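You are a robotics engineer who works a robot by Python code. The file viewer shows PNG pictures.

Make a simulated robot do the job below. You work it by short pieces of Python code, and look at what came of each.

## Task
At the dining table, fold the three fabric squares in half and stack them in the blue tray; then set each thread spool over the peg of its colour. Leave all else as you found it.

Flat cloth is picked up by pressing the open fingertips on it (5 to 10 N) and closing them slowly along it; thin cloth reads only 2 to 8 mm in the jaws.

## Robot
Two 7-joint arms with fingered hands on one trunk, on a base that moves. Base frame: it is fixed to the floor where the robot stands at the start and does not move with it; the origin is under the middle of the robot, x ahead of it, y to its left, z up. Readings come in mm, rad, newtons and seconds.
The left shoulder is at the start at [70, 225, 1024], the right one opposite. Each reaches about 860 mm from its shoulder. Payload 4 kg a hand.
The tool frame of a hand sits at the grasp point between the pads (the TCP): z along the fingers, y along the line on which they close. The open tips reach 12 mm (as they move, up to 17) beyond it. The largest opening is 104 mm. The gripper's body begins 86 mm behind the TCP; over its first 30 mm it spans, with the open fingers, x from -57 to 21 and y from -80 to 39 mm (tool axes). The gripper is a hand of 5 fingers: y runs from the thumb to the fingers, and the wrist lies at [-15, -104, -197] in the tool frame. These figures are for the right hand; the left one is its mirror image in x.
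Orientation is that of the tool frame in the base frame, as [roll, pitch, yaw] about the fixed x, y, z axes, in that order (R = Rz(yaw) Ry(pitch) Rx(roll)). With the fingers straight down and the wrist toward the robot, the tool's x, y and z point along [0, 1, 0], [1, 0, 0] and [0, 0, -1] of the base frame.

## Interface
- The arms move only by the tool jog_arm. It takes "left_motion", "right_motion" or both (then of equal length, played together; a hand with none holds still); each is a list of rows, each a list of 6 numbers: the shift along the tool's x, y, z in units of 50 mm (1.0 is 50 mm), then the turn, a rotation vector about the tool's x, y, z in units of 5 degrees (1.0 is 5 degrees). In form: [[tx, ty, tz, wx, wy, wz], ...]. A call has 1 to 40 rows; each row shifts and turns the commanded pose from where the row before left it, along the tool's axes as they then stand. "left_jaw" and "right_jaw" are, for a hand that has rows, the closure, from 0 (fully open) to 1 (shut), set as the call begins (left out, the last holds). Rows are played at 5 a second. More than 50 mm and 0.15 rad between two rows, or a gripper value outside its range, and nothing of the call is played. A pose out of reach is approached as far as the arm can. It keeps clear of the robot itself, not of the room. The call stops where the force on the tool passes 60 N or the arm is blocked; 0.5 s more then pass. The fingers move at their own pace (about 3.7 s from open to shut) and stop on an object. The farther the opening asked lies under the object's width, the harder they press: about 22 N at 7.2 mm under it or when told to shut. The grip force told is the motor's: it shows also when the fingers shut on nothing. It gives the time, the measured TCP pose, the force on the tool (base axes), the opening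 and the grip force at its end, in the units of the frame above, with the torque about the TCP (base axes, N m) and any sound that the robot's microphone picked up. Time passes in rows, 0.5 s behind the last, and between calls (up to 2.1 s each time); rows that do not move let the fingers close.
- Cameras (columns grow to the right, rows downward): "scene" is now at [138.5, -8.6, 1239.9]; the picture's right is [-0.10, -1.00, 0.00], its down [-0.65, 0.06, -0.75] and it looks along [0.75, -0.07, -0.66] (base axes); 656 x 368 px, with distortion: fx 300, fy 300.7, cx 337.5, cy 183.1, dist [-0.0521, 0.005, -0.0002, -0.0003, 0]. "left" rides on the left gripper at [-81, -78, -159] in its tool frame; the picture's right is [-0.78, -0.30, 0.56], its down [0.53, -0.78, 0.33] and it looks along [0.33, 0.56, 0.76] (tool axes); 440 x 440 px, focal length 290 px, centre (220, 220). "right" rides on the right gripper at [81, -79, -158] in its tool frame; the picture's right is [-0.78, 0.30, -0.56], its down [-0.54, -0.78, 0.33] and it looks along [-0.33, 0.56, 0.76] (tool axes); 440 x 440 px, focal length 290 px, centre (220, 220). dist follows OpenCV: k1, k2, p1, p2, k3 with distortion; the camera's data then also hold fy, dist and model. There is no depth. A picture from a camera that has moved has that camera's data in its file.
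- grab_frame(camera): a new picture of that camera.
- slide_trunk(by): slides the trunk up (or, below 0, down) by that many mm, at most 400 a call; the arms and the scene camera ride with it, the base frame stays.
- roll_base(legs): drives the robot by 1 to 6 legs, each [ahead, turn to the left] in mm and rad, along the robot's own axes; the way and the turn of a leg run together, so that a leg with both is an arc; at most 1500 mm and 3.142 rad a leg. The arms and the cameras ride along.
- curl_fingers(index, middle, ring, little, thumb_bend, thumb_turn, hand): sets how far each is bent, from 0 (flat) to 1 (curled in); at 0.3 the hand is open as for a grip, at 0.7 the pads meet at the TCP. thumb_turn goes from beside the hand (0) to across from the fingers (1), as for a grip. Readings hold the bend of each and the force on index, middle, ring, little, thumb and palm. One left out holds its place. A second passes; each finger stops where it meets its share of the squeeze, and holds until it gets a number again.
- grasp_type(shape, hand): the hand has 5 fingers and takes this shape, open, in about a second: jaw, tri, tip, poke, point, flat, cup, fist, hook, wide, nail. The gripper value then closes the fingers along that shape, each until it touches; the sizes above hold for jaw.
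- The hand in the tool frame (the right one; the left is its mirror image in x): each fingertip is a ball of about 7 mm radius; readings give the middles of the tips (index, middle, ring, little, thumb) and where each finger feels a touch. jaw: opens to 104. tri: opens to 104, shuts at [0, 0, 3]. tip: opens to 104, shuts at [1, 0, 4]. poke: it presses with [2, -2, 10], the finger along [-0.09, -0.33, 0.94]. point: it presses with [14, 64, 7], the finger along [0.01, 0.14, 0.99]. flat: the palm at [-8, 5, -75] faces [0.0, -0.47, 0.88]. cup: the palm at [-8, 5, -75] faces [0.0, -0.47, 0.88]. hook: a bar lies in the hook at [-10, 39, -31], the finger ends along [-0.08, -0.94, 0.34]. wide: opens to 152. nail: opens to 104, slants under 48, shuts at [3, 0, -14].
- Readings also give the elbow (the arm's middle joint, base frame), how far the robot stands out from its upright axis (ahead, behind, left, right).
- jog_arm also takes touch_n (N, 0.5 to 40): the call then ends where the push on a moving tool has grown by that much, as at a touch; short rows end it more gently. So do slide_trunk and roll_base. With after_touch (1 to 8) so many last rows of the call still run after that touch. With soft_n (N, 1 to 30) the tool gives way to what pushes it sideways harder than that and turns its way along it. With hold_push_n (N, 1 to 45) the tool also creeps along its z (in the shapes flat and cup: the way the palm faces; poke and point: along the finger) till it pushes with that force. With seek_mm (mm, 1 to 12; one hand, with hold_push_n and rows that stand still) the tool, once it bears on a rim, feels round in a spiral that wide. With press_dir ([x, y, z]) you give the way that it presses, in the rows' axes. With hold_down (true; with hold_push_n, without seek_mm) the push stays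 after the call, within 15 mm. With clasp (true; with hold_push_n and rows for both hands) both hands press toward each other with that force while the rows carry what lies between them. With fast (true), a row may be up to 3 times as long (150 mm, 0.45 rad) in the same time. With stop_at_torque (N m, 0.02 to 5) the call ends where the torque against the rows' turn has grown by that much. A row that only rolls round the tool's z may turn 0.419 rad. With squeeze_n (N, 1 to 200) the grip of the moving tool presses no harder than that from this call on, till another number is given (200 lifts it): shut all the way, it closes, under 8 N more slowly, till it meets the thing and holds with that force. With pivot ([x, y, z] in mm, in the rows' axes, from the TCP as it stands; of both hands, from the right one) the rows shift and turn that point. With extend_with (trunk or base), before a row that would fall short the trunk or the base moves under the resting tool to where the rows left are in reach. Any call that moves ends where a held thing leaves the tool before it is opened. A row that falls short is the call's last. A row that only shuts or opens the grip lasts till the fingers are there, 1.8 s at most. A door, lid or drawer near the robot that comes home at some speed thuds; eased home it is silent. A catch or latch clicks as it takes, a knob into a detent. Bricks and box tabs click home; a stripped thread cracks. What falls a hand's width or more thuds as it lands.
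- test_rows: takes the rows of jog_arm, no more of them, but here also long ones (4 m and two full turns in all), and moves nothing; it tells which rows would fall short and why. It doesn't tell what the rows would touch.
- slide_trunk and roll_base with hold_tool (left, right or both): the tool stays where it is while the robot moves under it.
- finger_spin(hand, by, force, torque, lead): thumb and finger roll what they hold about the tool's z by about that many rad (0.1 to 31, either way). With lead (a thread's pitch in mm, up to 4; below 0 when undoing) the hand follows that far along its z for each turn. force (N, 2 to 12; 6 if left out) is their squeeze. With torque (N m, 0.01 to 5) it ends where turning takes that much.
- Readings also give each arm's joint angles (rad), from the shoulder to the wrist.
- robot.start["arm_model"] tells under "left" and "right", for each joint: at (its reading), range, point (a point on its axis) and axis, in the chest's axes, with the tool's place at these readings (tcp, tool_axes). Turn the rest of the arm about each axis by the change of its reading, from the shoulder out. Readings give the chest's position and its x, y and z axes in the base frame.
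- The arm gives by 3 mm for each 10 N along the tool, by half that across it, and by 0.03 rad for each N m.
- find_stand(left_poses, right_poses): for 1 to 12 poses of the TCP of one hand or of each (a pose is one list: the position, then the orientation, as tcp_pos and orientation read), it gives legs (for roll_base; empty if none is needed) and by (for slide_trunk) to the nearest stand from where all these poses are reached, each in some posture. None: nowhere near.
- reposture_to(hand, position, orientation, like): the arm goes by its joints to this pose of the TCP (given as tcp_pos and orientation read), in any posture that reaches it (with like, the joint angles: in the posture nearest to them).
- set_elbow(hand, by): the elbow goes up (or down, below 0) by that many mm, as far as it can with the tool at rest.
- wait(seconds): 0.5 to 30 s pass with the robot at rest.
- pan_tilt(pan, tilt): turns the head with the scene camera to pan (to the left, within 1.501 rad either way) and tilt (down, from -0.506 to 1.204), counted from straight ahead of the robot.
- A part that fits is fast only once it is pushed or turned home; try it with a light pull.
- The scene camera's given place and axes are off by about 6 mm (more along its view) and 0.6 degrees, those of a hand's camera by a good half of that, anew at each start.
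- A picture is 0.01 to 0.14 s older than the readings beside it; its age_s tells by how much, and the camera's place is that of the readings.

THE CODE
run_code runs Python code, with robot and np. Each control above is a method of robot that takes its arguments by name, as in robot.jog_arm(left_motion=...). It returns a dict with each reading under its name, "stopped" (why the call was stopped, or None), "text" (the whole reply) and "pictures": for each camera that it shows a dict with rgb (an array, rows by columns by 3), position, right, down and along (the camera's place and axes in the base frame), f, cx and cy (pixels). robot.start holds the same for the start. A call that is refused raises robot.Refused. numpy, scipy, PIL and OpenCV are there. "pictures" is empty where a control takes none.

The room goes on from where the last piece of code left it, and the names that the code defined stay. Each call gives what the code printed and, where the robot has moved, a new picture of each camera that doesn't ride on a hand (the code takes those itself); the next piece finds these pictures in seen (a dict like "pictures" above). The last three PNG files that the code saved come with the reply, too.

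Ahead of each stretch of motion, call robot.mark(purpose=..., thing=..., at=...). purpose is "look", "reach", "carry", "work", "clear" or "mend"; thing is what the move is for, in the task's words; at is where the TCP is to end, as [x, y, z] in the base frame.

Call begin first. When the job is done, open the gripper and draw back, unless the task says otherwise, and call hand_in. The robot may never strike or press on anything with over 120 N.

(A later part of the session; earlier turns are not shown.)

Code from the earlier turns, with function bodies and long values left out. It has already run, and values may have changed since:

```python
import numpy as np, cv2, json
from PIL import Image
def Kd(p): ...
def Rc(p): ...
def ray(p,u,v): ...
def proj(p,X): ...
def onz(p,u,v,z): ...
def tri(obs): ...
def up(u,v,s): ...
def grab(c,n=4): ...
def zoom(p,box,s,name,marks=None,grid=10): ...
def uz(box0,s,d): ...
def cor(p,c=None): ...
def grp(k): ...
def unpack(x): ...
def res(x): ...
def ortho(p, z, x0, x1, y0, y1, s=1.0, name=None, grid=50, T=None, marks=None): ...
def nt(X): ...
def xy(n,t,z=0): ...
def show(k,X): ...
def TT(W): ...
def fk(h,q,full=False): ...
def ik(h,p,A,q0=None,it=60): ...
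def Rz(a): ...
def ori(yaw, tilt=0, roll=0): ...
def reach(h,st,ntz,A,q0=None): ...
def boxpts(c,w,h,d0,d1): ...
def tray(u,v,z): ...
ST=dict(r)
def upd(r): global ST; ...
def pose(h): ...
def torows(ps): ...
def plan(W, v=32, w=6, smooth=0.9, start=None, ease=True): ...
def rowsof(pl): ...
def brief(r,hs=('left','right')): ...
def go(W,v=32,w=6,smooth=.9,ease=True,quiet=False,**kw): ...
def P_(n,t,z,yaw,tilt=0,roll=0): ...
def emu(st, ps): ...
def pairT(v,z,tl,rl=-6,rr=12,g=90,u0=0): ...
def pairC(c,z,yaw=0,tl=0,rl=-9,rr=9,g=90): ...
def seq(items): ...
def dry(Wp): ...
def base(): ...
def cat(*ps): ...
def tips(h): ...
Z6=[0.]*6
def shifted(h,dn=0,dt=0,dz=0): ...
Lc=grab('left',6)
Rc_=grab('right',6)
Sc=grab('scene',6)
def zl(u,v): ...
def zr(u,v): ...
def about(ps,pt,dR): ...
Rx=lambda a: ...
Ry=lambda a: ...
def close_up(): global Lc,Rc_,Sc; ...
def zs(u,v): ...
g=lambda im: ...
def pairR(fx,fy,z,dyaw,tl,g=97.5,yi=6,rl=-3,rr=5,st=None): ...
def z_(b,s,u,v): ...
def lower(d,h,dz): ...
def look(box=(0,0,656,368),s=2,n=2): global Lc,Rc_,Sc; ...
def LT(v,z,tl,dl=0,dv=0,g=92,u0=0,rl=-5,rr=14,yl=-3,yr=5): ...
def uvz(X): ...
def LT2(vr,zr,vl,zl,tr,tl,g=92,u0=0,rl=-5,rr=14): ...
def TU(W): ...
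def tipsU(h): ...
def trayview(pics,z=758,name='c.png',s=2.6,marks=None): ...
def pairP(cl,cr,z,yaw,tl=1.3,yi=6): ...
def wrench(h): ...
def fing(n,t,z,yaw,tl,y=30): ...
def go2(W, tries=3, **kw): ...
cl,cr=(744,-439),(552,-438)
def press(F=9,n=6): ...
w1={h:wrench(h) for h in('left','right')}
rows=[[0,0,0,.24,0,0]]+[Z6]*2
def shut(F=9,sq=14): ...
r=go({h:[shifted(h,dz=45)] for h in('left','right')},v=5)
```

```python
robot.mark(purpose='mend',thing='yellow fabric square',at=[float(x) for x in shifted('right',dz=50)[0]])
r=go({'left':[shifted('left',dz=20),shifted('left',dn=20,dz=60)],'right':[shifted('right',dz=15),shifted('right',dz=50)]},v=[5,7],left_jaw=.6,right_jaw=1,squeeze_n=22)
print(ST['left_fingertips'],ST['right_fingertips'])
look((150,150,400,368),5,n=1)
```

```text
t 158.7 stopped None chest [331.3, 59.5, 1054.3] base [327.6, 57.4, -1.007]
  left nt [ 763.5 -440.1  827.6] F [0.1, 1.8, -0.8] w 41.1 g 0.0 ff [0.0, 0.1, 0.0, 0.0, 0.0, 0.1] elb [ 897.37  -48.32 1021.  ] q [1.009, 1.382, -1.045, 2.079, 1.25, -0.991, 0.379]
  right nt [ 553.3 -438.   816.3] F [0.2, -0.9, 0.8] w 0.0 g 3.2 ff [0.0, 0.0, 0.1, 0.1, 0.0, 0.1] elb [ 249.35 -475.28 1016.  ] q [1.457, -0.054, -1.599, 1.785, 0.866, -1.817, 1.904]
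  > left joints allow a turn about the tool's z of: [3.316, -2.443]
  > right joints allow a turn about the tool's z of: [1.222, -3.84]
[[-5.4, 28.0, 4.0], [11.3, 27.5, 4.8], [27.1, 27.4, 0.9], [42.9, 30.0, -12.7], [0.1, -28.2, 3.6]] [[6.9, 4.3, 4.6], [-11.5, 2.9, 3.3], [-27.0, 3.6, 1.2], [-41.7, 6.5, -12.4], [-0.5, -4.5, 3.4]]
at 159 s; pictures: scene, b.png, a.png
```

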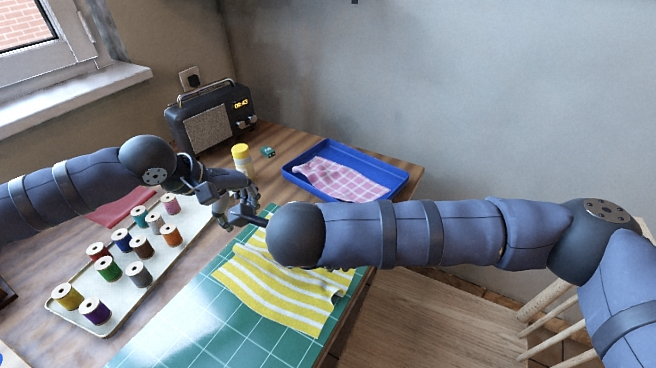

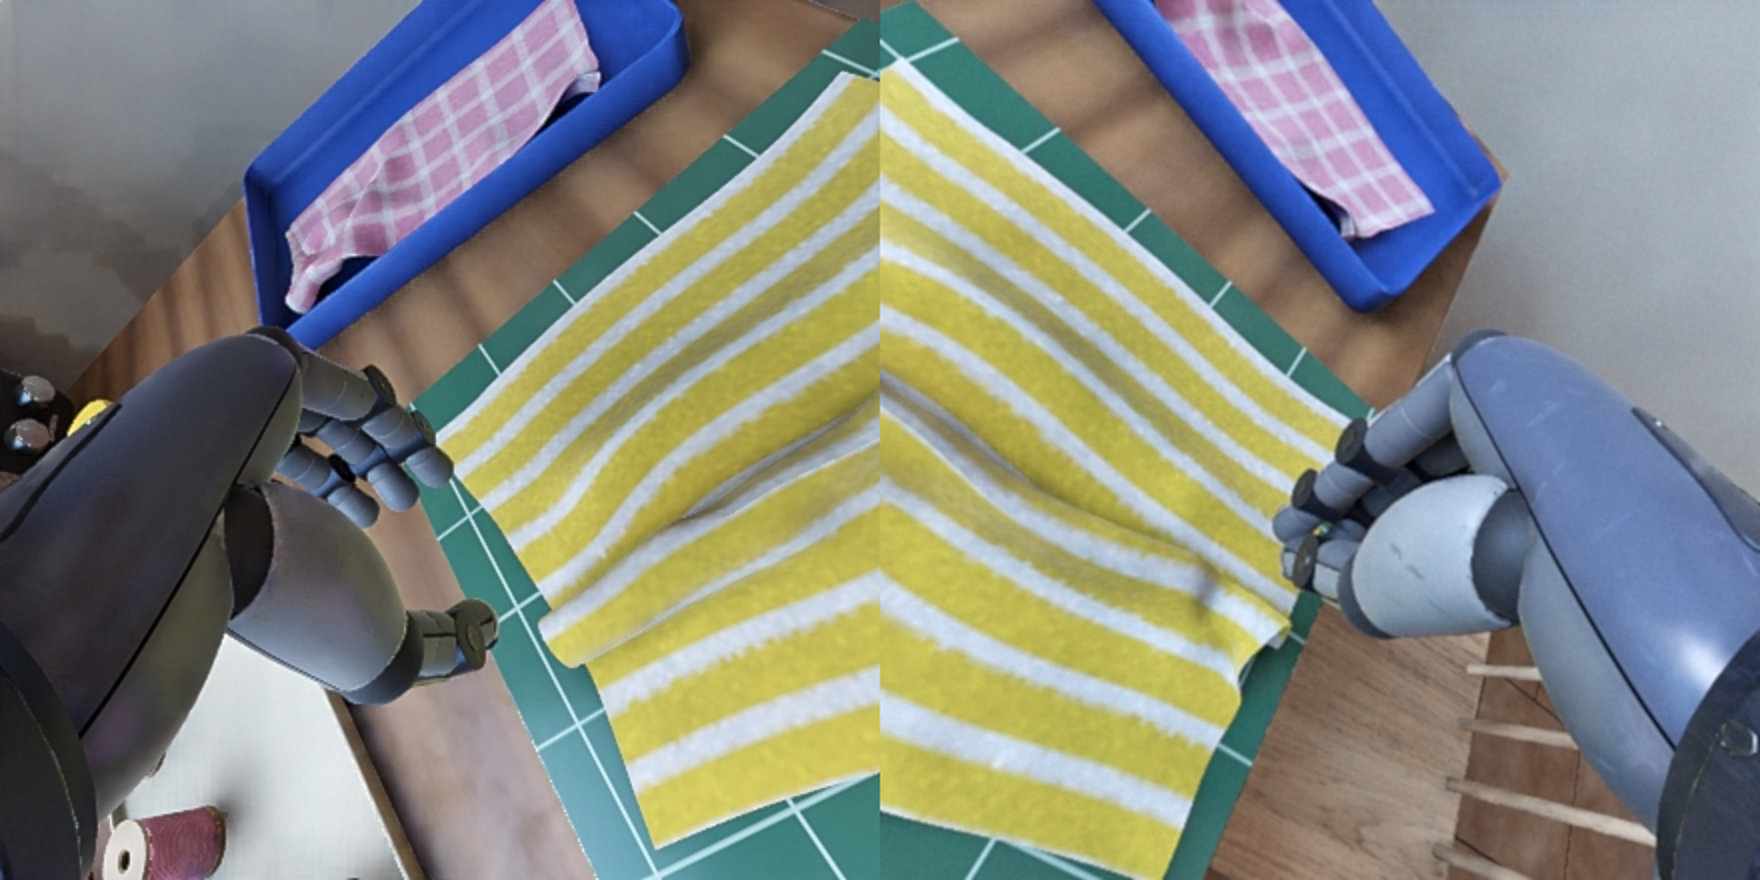

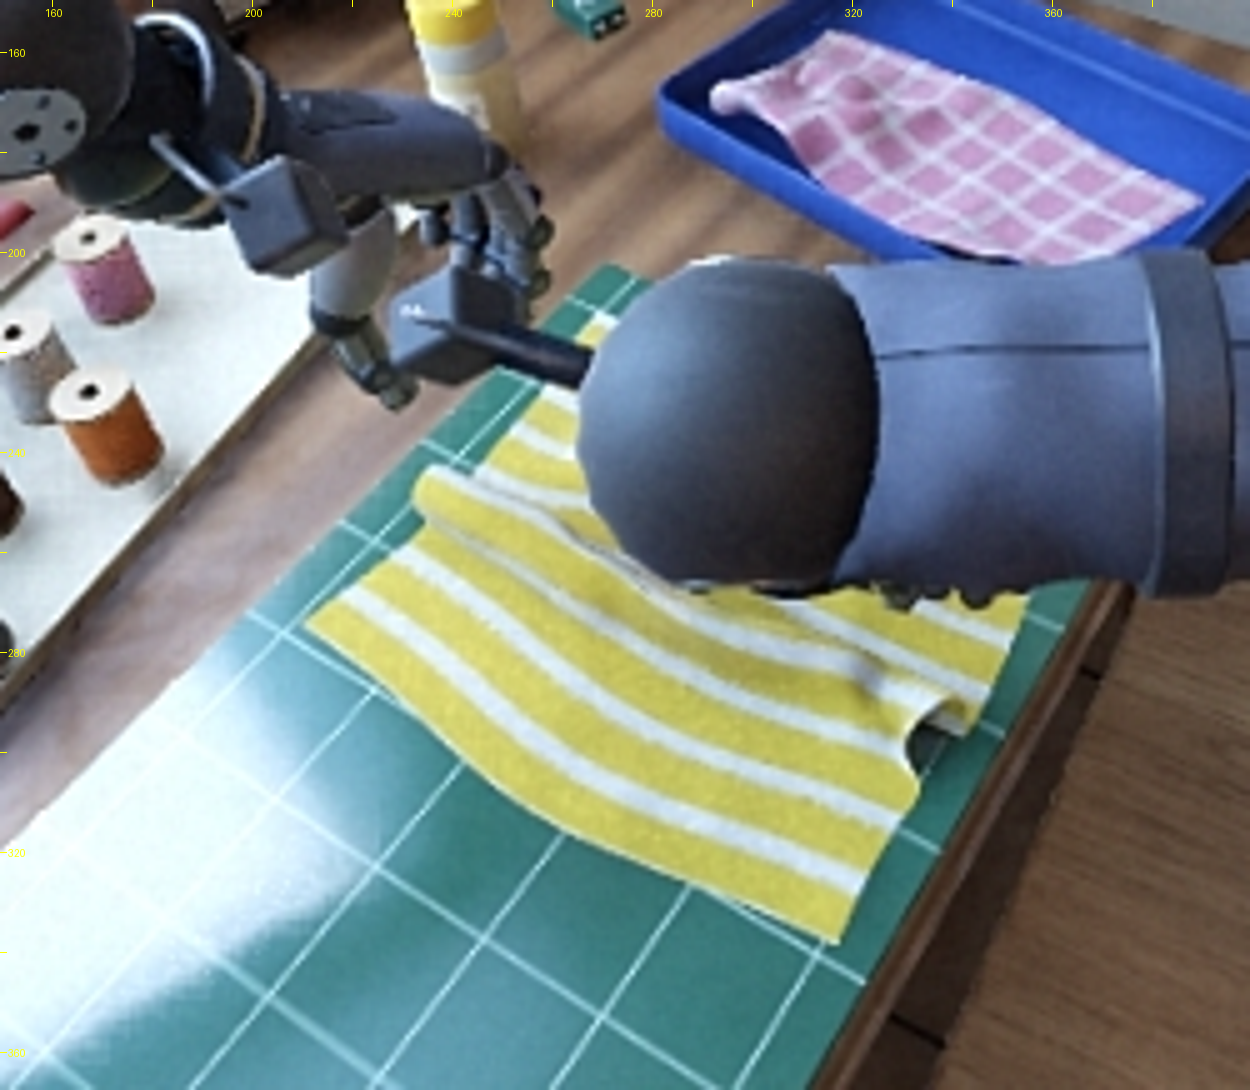

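```python
def matview(pics,n0,n1,t0,t1,z=756.5,s=1.9,name='c.png'):
    mk=np.r_[tips('left'),tips('right')]
    Image.fromarray(np.hstack([np.array(ortho(p,z,n0,n1,t0,t1,s,None,T=TT,grid=20,marks=mk)) for p in pics])).save(name)
look((150,150,400,368),5,n=4)
matview((Sc,Lc,Rc_),500,820,-590,-280)
sc,lc,rc=cor(Sc),cor(Lc),cor(Rc_)
for k,o in dict(crestL=[(sc,*z_((150,150),5,430,467)),(lc,*up(540,622,2))],noseL=[(sc,*z_((150,150),5,415,505)),(lc,*up(570,665,2))],crestR=[(sc,*z_((150,150),5,940,703)),(rc,*up(1280-880,630,2))],nearR=[(sc,*z_((150,150),5,905,752)),(rc,*up(1238-880,678,2))]).items():
    X,e=tri(o);print(k,nt(X).round(),e)
```

```text
crestL [ 761. -411.  785.] [3.2, 3.2]
noseL [ 763. -397.  773.] [1.5, 1.5]
crestR [ 532. -423.  774.] [1.1, 1.1]
nearR [ 536. -402.  767.] [0.1, 0.1]
at 161 s; pictures: b.png, a.png, c.png
```

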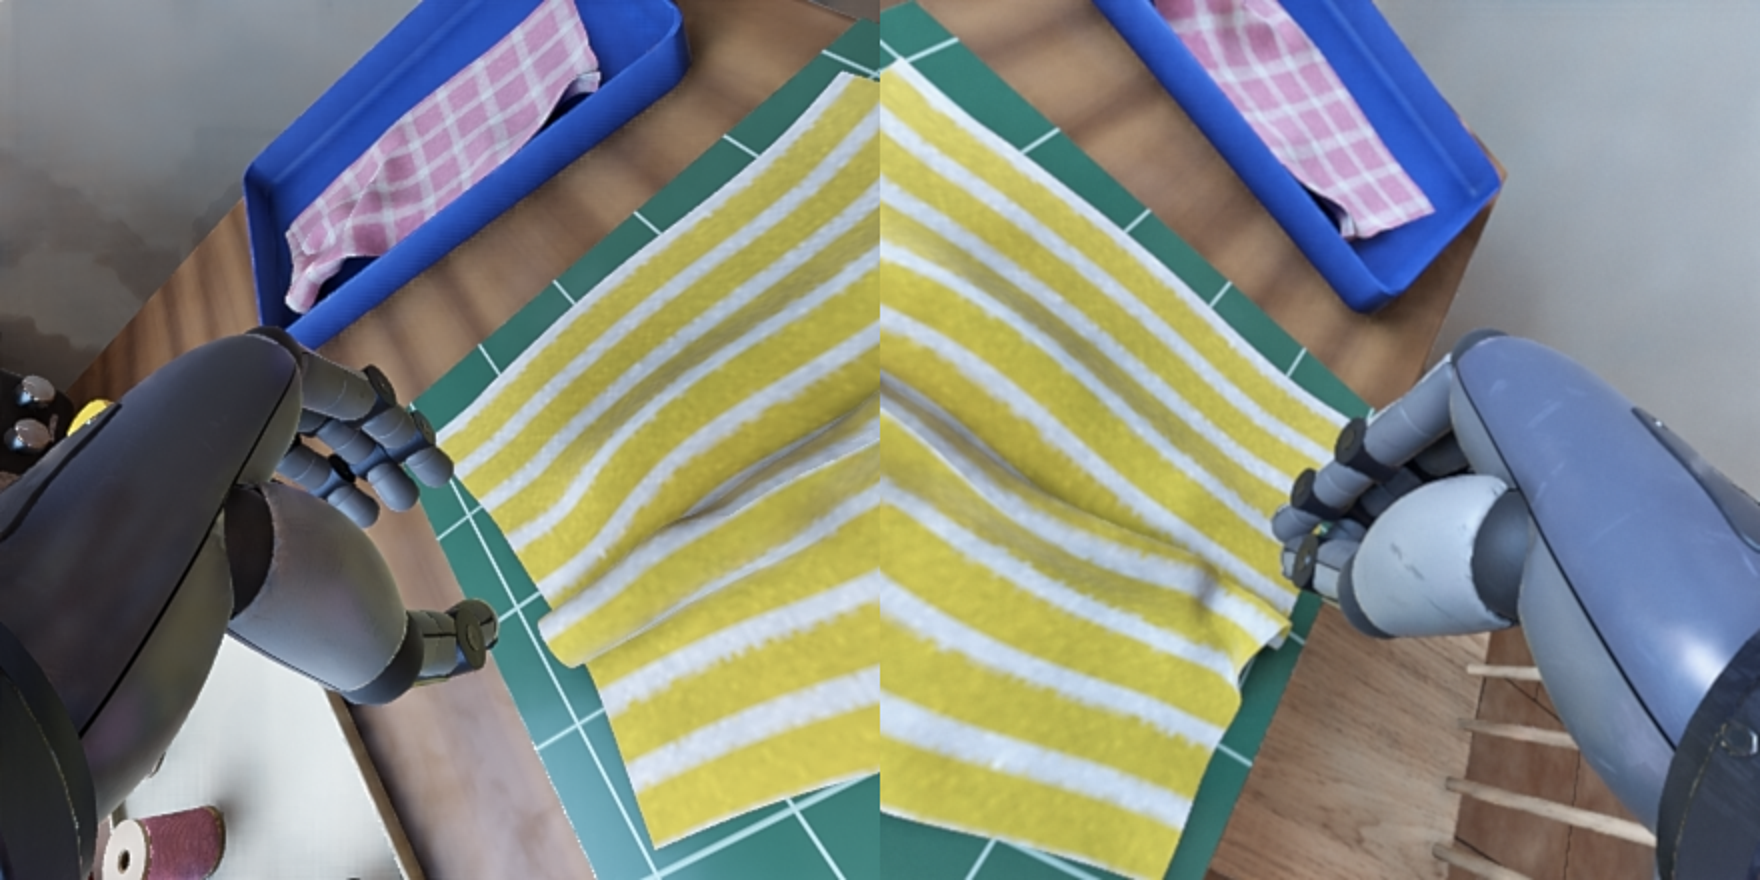

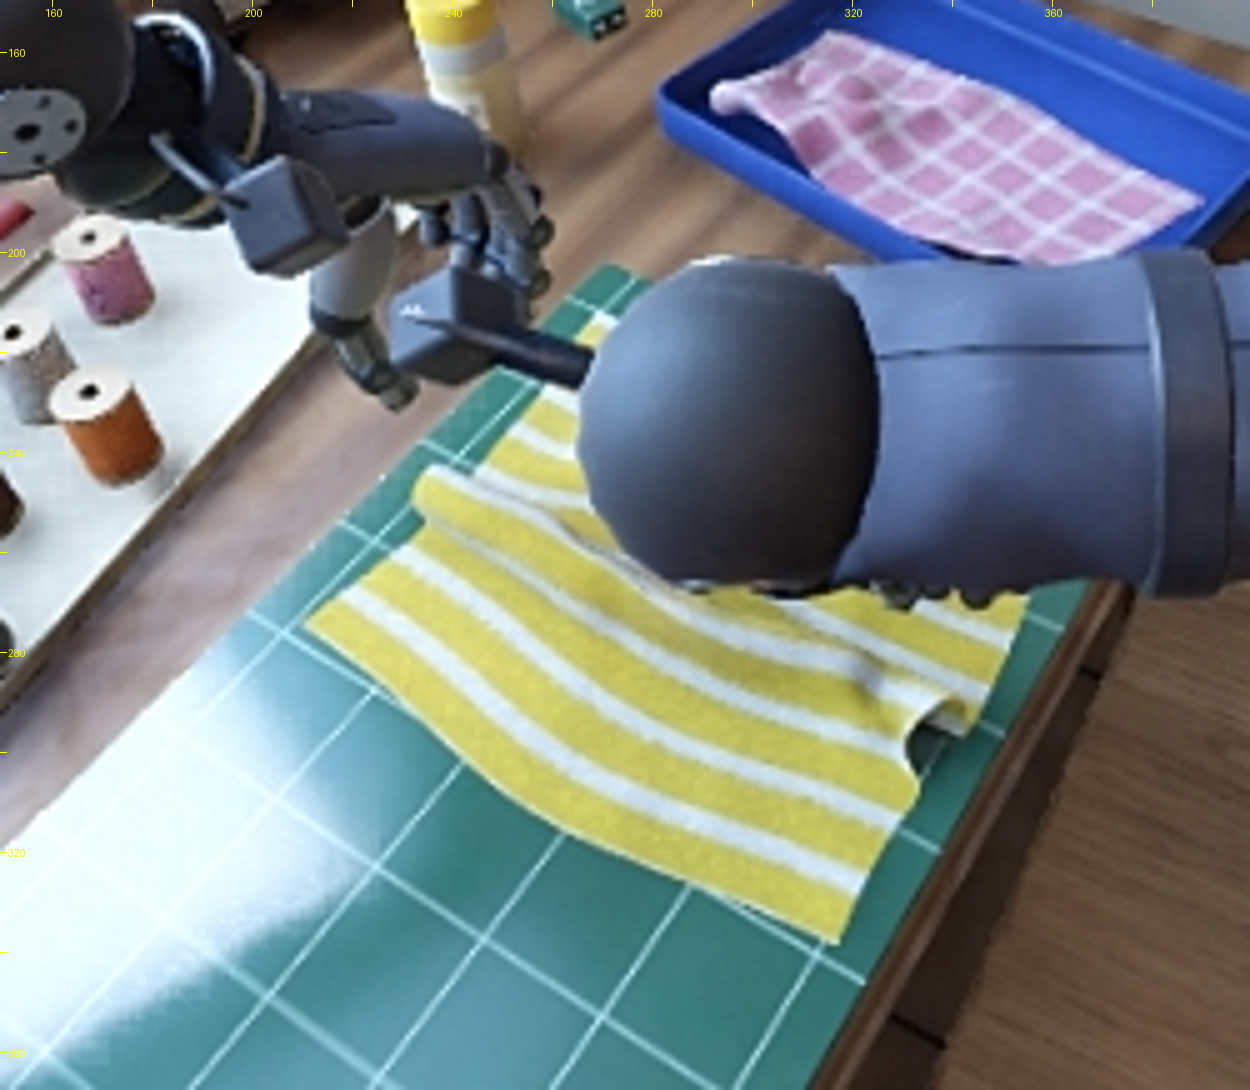

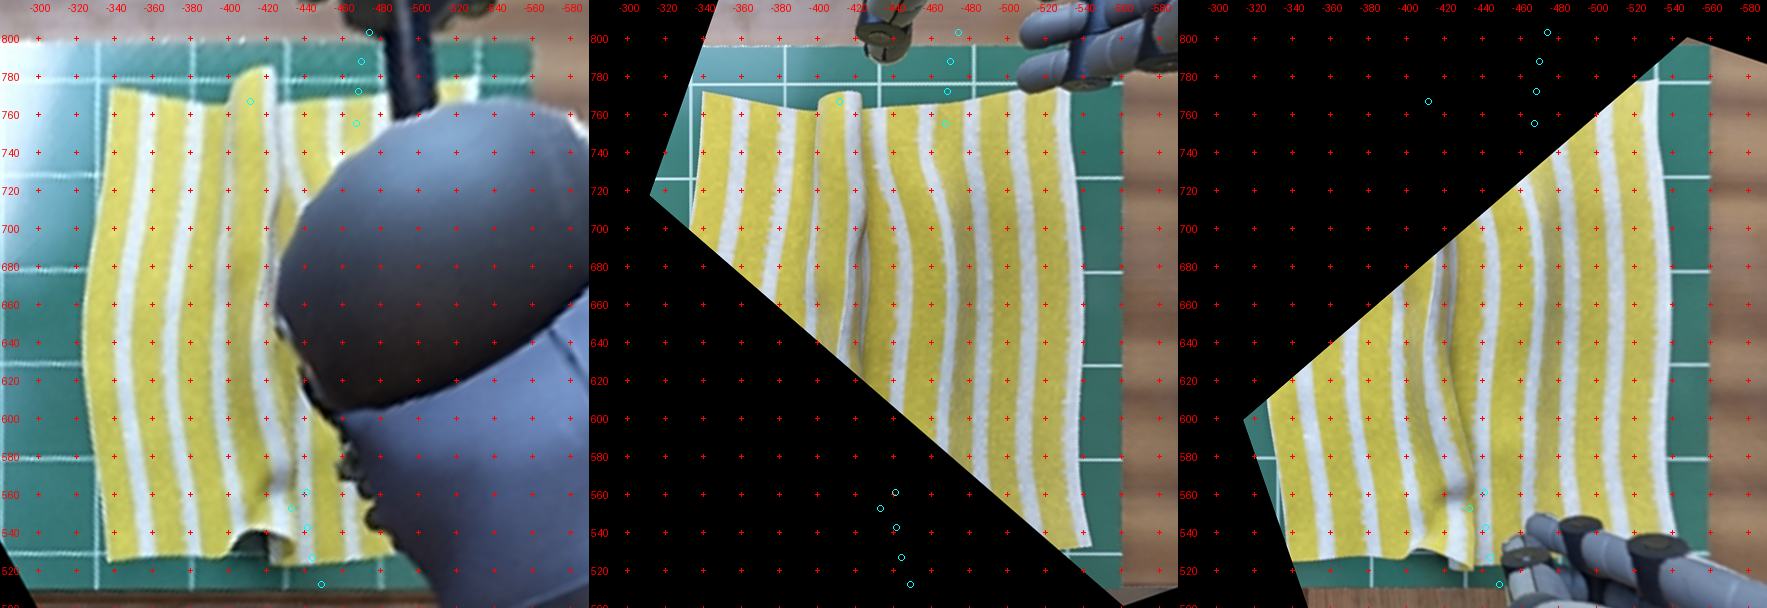

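```python
def thum(n,t,z,yaw,tl,y=-59):
    A=ori(yaw,tl,0);return xy(n,t,z)-A@np.array([0,y,2.]),A
W={'left':[thum(745,-368,792,-96,6)],'right':[thum(551,-368,792,-84,6)]}
r=go(W,v=4.5,w=1,left_jaw=0,right_jaw=0,quiet=True);print(r['stopped'],ST['right_gripper_width'])
r=go({'left':[thum(745,-368,766,-96,6)],'right':[thum(551,-368,766,-84,6)]},v=7,smooth=.5,quiet=True);print(r['stopped'],ST['right_gripper_width'])
r=upd(robot.jog_arm(left_motion=[Z6]*4,right_motion=[Z6]*4,hold_push_n=7));brief(r)
r=go2({'left':[shifted('left',dt=26)],'right':[shifted('right',dt=22)]},v=4.5,smooth=.4,hold_push_n=7);brief(r)
look((150,150,400,368),5,n=1);matview((Sc,Lc,Rc_),500,820,-590,-280)
```

```text
None 101.0
None 100.6
t 166.9 stopped None chest [330.4, 60.0, 1051.9] base [327.6, 57.4, -1.007]
  left nt [ 738.1 -427.7  768.7] F [0.6, 0.7, 8.0] w 103.0 g 0.0 ff [0.1, 0.1, 0.0, 0.1, 0.7, 0.0] elb [ 896.56  -31.25 1014.  ] q [0.836, 1.422, -1.127, 2.175, 0.927, -0.733, 0.6]
  right nt [ 557.2 -426.3  769.2] F [0.0, 0.5, 6.7] w 104.0 g 0.2 ff [0.0, 0.0, 0.0, 0.1, 0.5, 0.0] elb [ 262.17 -461.55  973.  ] q [1.335, -0.101, -1.695, 1.791, 0.646, -1.861, 1.972]
  > left_mean force: [0.08, 0.69, 4.14]
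  > left_touch: [-, -, -, -, [1.5, -61.1, 9.0]]
  > right_mean force: [0.4, 0.48, 3.7]
  > right_touch: [-, -, -, -, [-0.5, -60.9, 7.7]]
  > left joints allow a turn about the tool's z of: [3.491, -2.269]
  > right joints allow a turn about the tool's z of: [0.873, -3.84]
t 168.8 stopped None chest [331.0, 59.3, 1051.6] base [327.5, 57.5, -1.007]
  left nt [ 738.7 -402.7  767.8] F [-0.3, -0.5, 3.1] w 101.0 g 0.1 ff [0.0, 0.0, 0.0, 0.1, 0.1, 0.1] elb [ 895.38   -8.81 1031.  ] q [0.796, 1.51, -1.136, 2.243, 0.888, -0.674, 0.646]
  right nt [ 557.1 -405.9  768.5] F [-0.6, -2.0, 2.2] w 102.0 g 0.1 ff [0.1, 0.0, 0.0, 0.1, 0.4, 0.0] elb [ 271.29 -456.08  968.  ] q [1.316, -0.134, -1.698, 1.819, 0.641, -1.913, 2.009]
  > right_touch: [-, -, -, -, [0.3, -65.0, 6.3]]
  > left joints allow a turn about the tool's z of: [3.665, -2.269]
  > right joints allow a turn about the tool's z of: [0.698, -1.745]
at 169 s; pictures: scene, b.png, a.png, c.png
```

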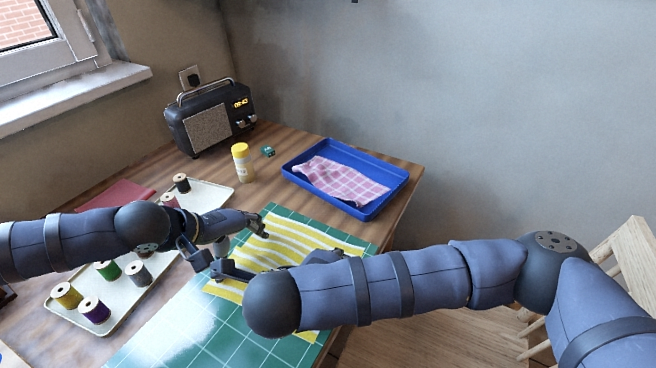

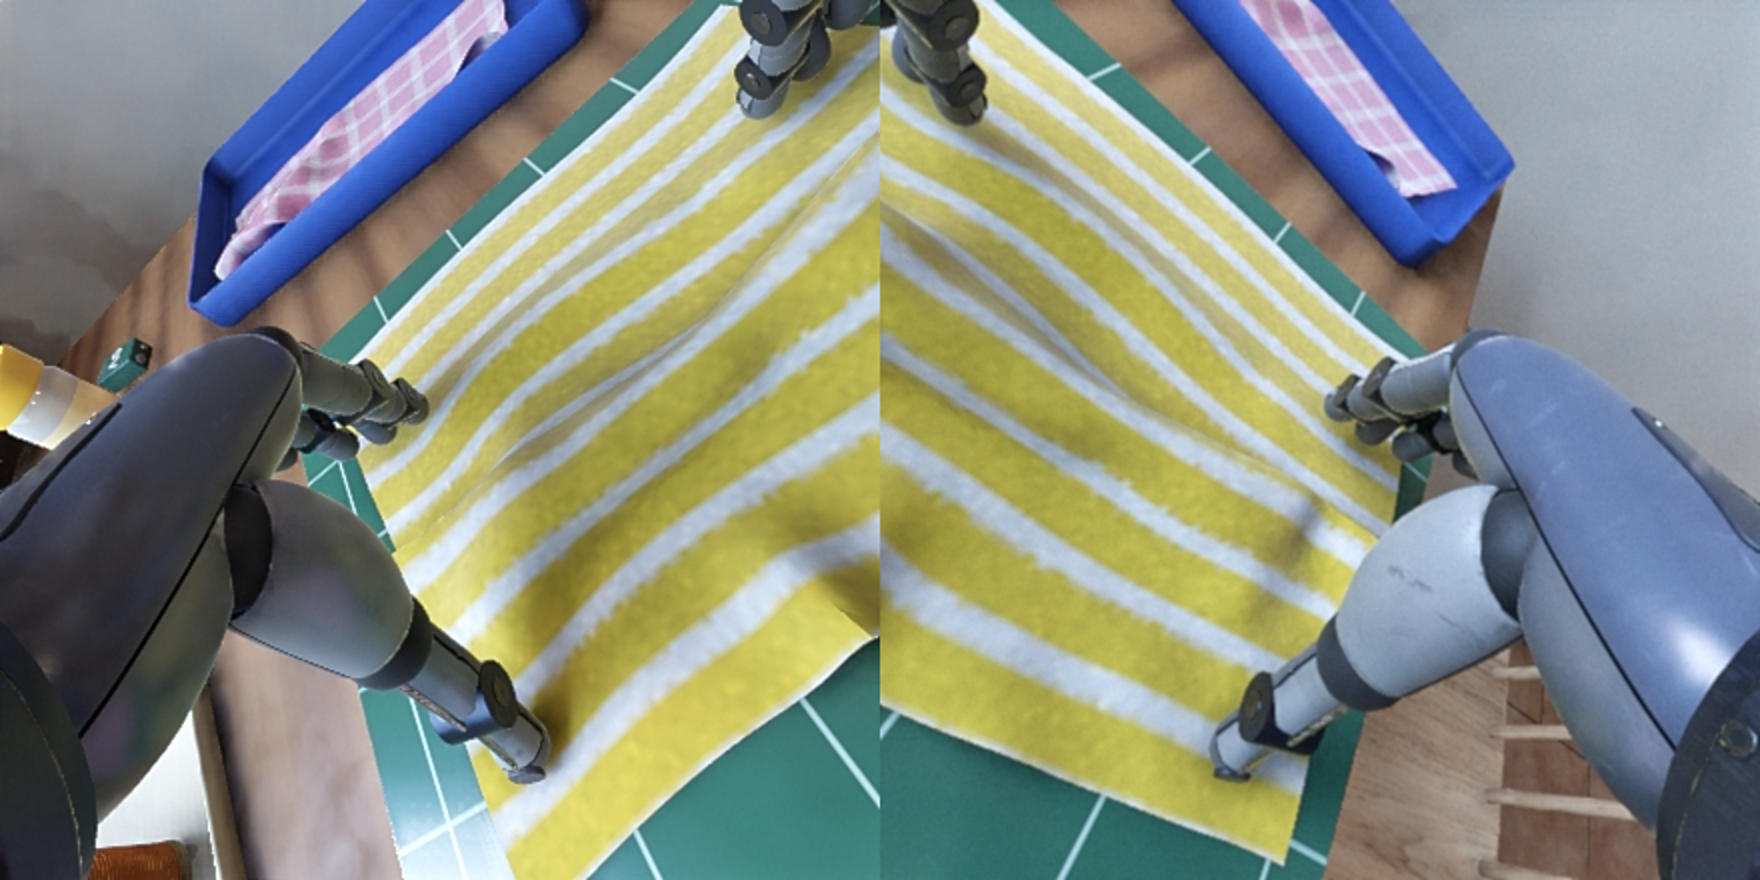

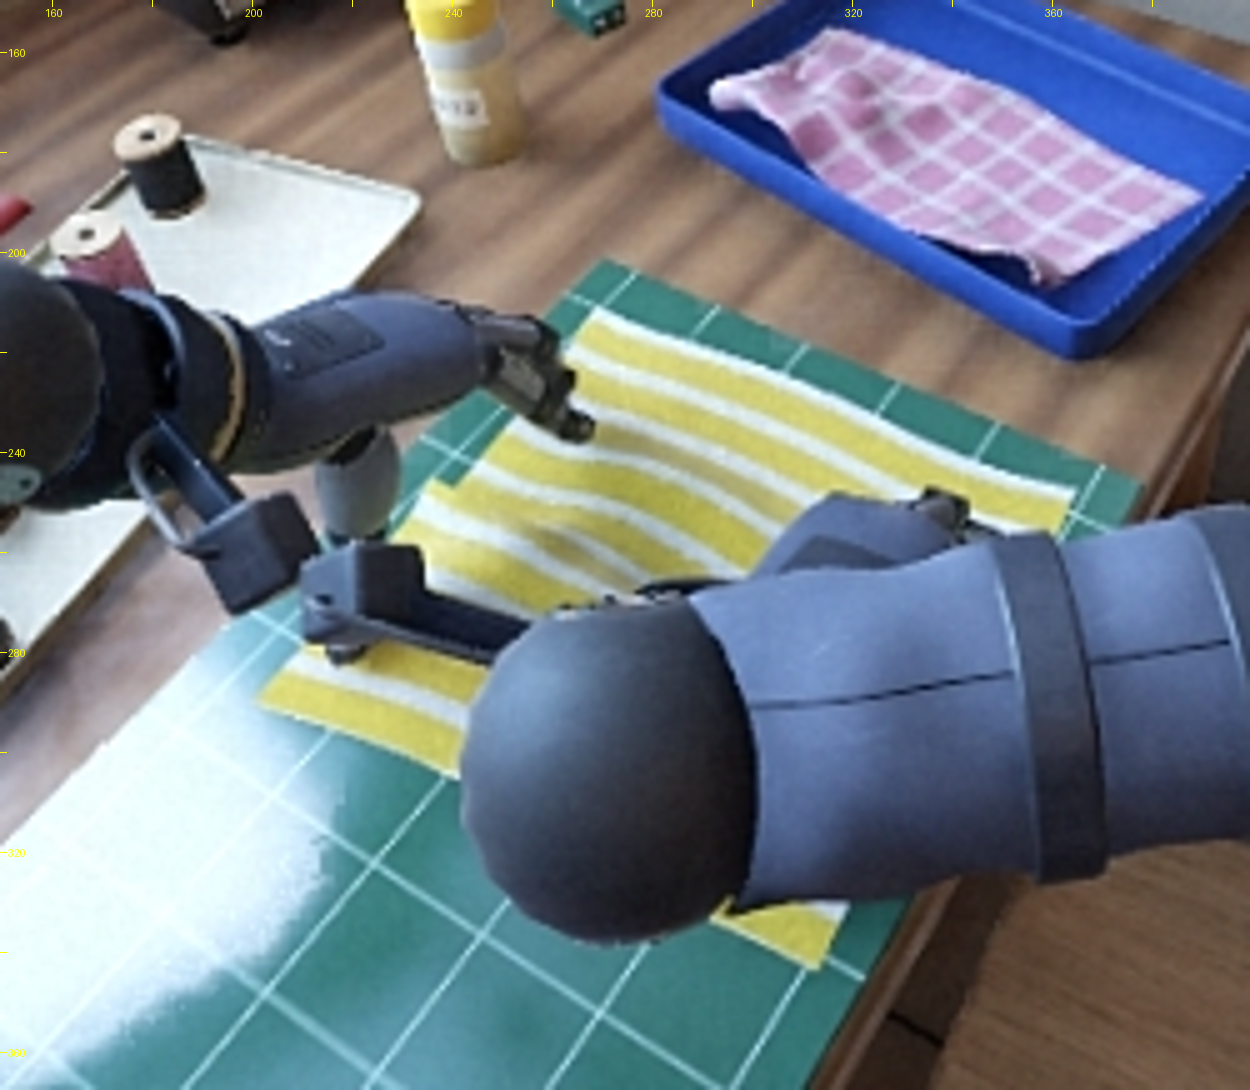

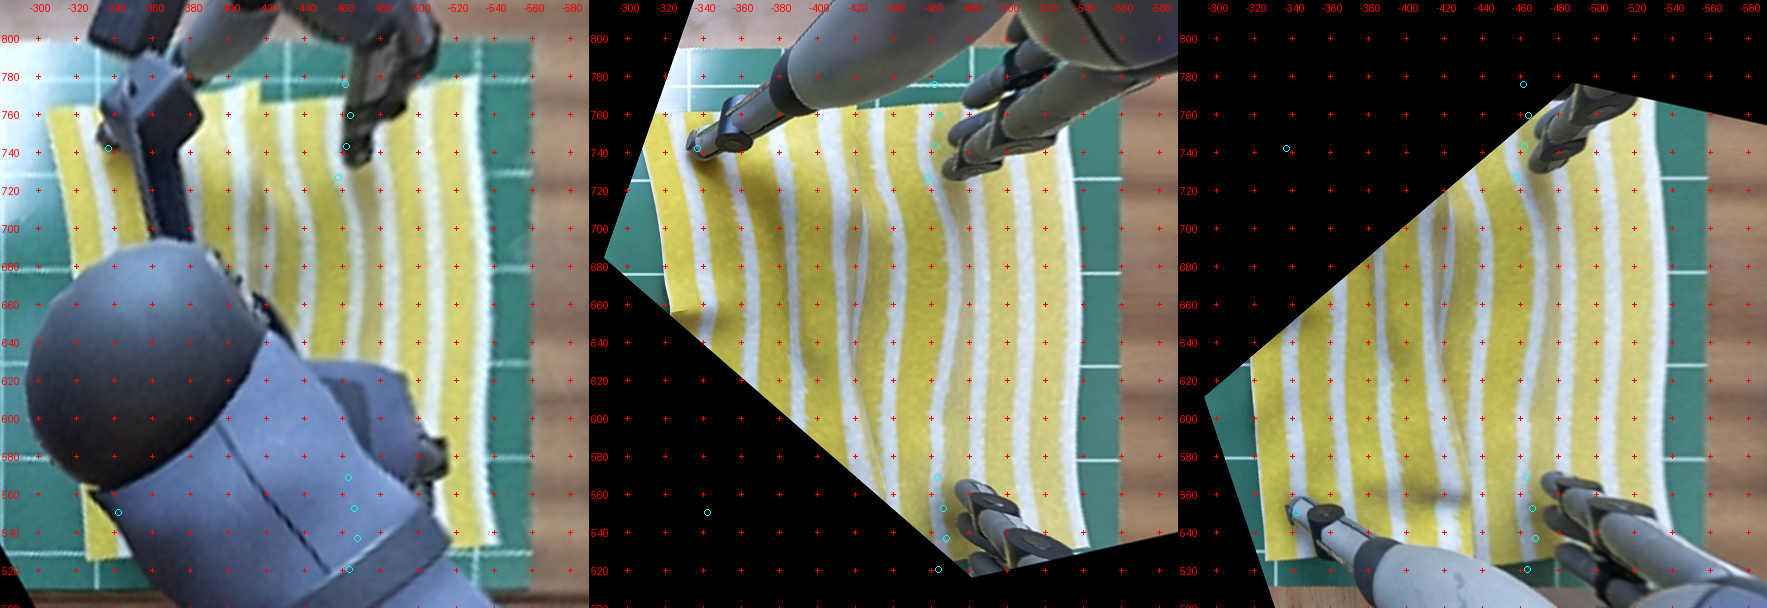

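```python
Wa={'left':[fing(737,-474,780,-96,0,59),fing(737,-480,766.5,-96,-6,59)],'right':[fing(560,-474,780,-84,0,59),fing(560,-482,766.5,-84,-6,59)]}
r=go2(Wa,v=8,w=3,smooth=.4);print(r['stopped'])
r=upd(robot.jog_arm(left_motion=[Z6]*4,right_motion=[Z6]*4,hold_push_n=7));brief(r)
r=go2({'left':[shifted('left',dt=34)],'right':[shifted('right',dt=34)]},v=4.5,smooth=.4,hold_push_n=7);brief(r)
look((150,150,400,368),5,n=1);matview((Sc,Lc,Rc_),500,820,-590,-280)
```

```text
None
t 171.5 stopped None chest [330.1, 60.7, 1052.0] base [327.5, 57.4, -1.007]
  left nt [ 742.2 -420.3  771.5] F [0.0, 1.2, 6.3] w 97.2 g 0.1 ff [0.1, 0.1, 0.1, 0.0, 0.1, 0.0] elb [ 895.22  -54.98 1002.  ] q [0.904, 1.34, -1.087, 2.114, 1.114, -0.995, 0.475]
  right nt [ 554.5 -422.6  771.2] F [-1.1, -0.1, 7.6] w 98.6 g 0.0 ff [0.1, 0.0, 0.1, 0.0, 0.0, 0.0] elb [ 247.35 -465.18  963.  ] q [1.297, -0.054, -1.58, 1.759, 0.766, -1.817, 1.869]
  > left_mean force: [0.06, 1.16, 3.84]
  > right_mean force: [-0.84, -0.34, 3.34]
  > left joints allow a turn about the tool's z of: [3.316, -2.443]
  > right joints allow a turn about the tool's z of: [1.222, -3.665]
t 173.9 stopped None chest [330.3, 59.3, 1051.9] base [327.6, 57.4, -1.007]
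  left nt [ 742.7 -389.7  770.5] F [1.1, -4.4, 7.8] w 97.6 g 0.1 ff [0.1, 0.0, 0.1, 0.0, 0.1, 0.1] elb [ 895.85  -23.67 1022.  ] q [0.857, 1.456, -1.094, 2.21, 1.098, -0.913, 0.503]
  right nt [ 553.1 -392.   772. ] F [0.1, -4.9, 5.4] w 98.3 g 0.2 ff [0.1, 0.0, 0.0, 0.2, 0.0, 0.0] elb [ 259.29 -457.47  956.  ] q [1.274, -0.096, -1.585, 1.813, 0.757, -1.89, 1.937]
  > left joints allow a turn about the tool's z of: [3.491, -2.269]
  > right joints allow a turn about the tool's z of: [1.047, -3.84]
at 174 s; pictures: scene, b.png, a.png, c.png
```

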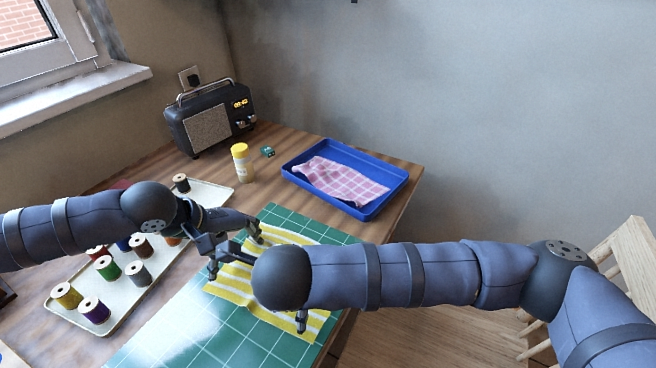

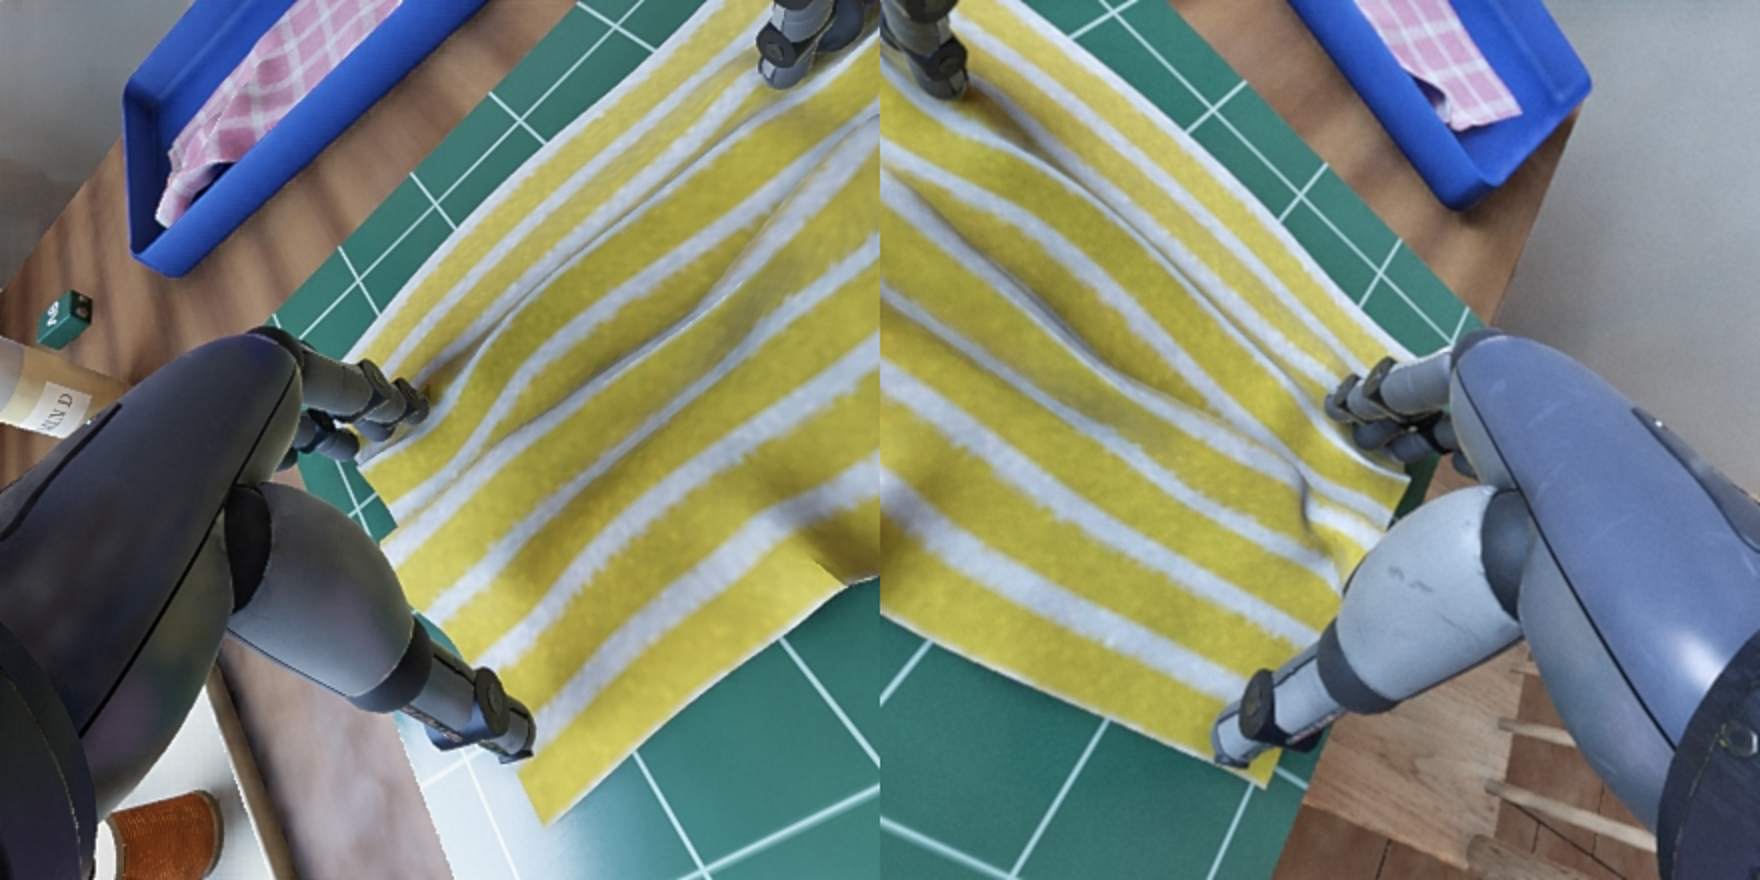

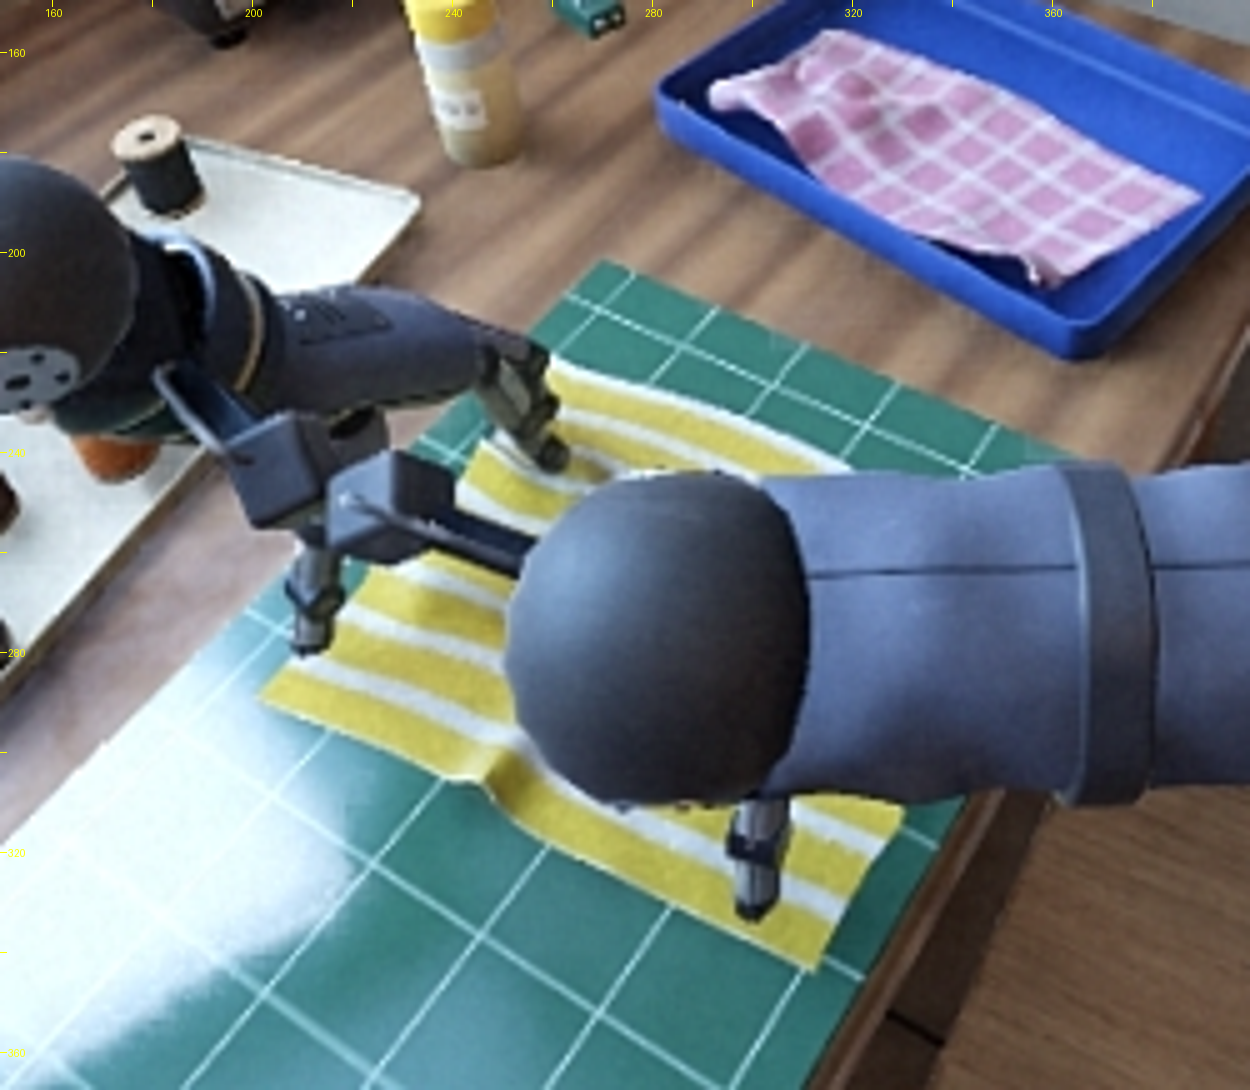

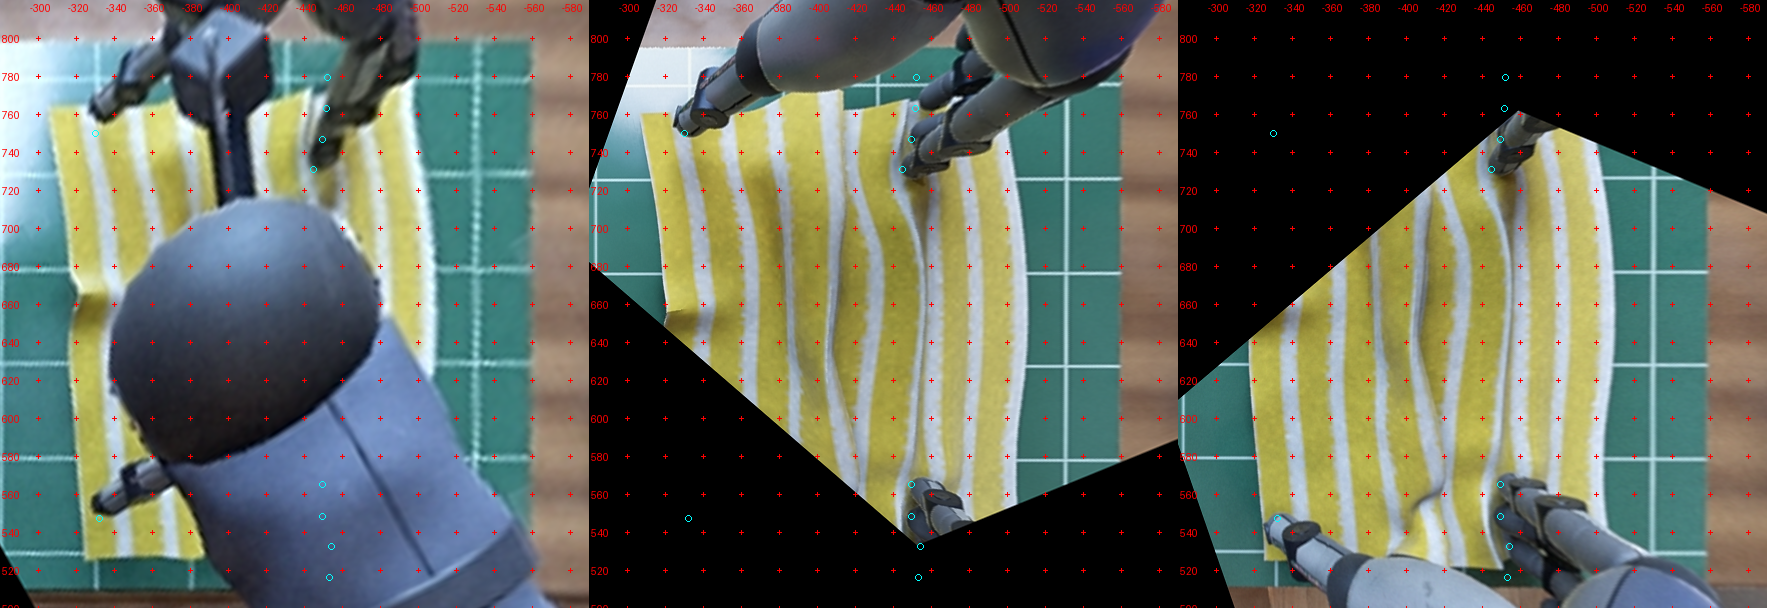

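```python
robot.mark(purpose='mend',thing='yellow fabric square',at=[float(x) for x in xy(552,-415,766)])
r=go2({h:[shifted(h,dz=22)] for h in('left','right')},v=12,smooth=.3)
cl,cr=(743,-407),(552,-415.5)
r=go(cat(pairP(cl,cr,796,-90,.4)),v=2.2,w=.7,smooth=.5,left_jaw=.53,right_jaw=.62,quiet=True);print(ST['left_gripper_width'],ST['right_gripper_width'])
look((150,150,400,368),5,n=1);matview((Sc,Lc,Rc_),500,820,-590,-280)
```

```text
47.6 40.5
at 179 s; pictures: scene, b.png, a.png, c.png
```

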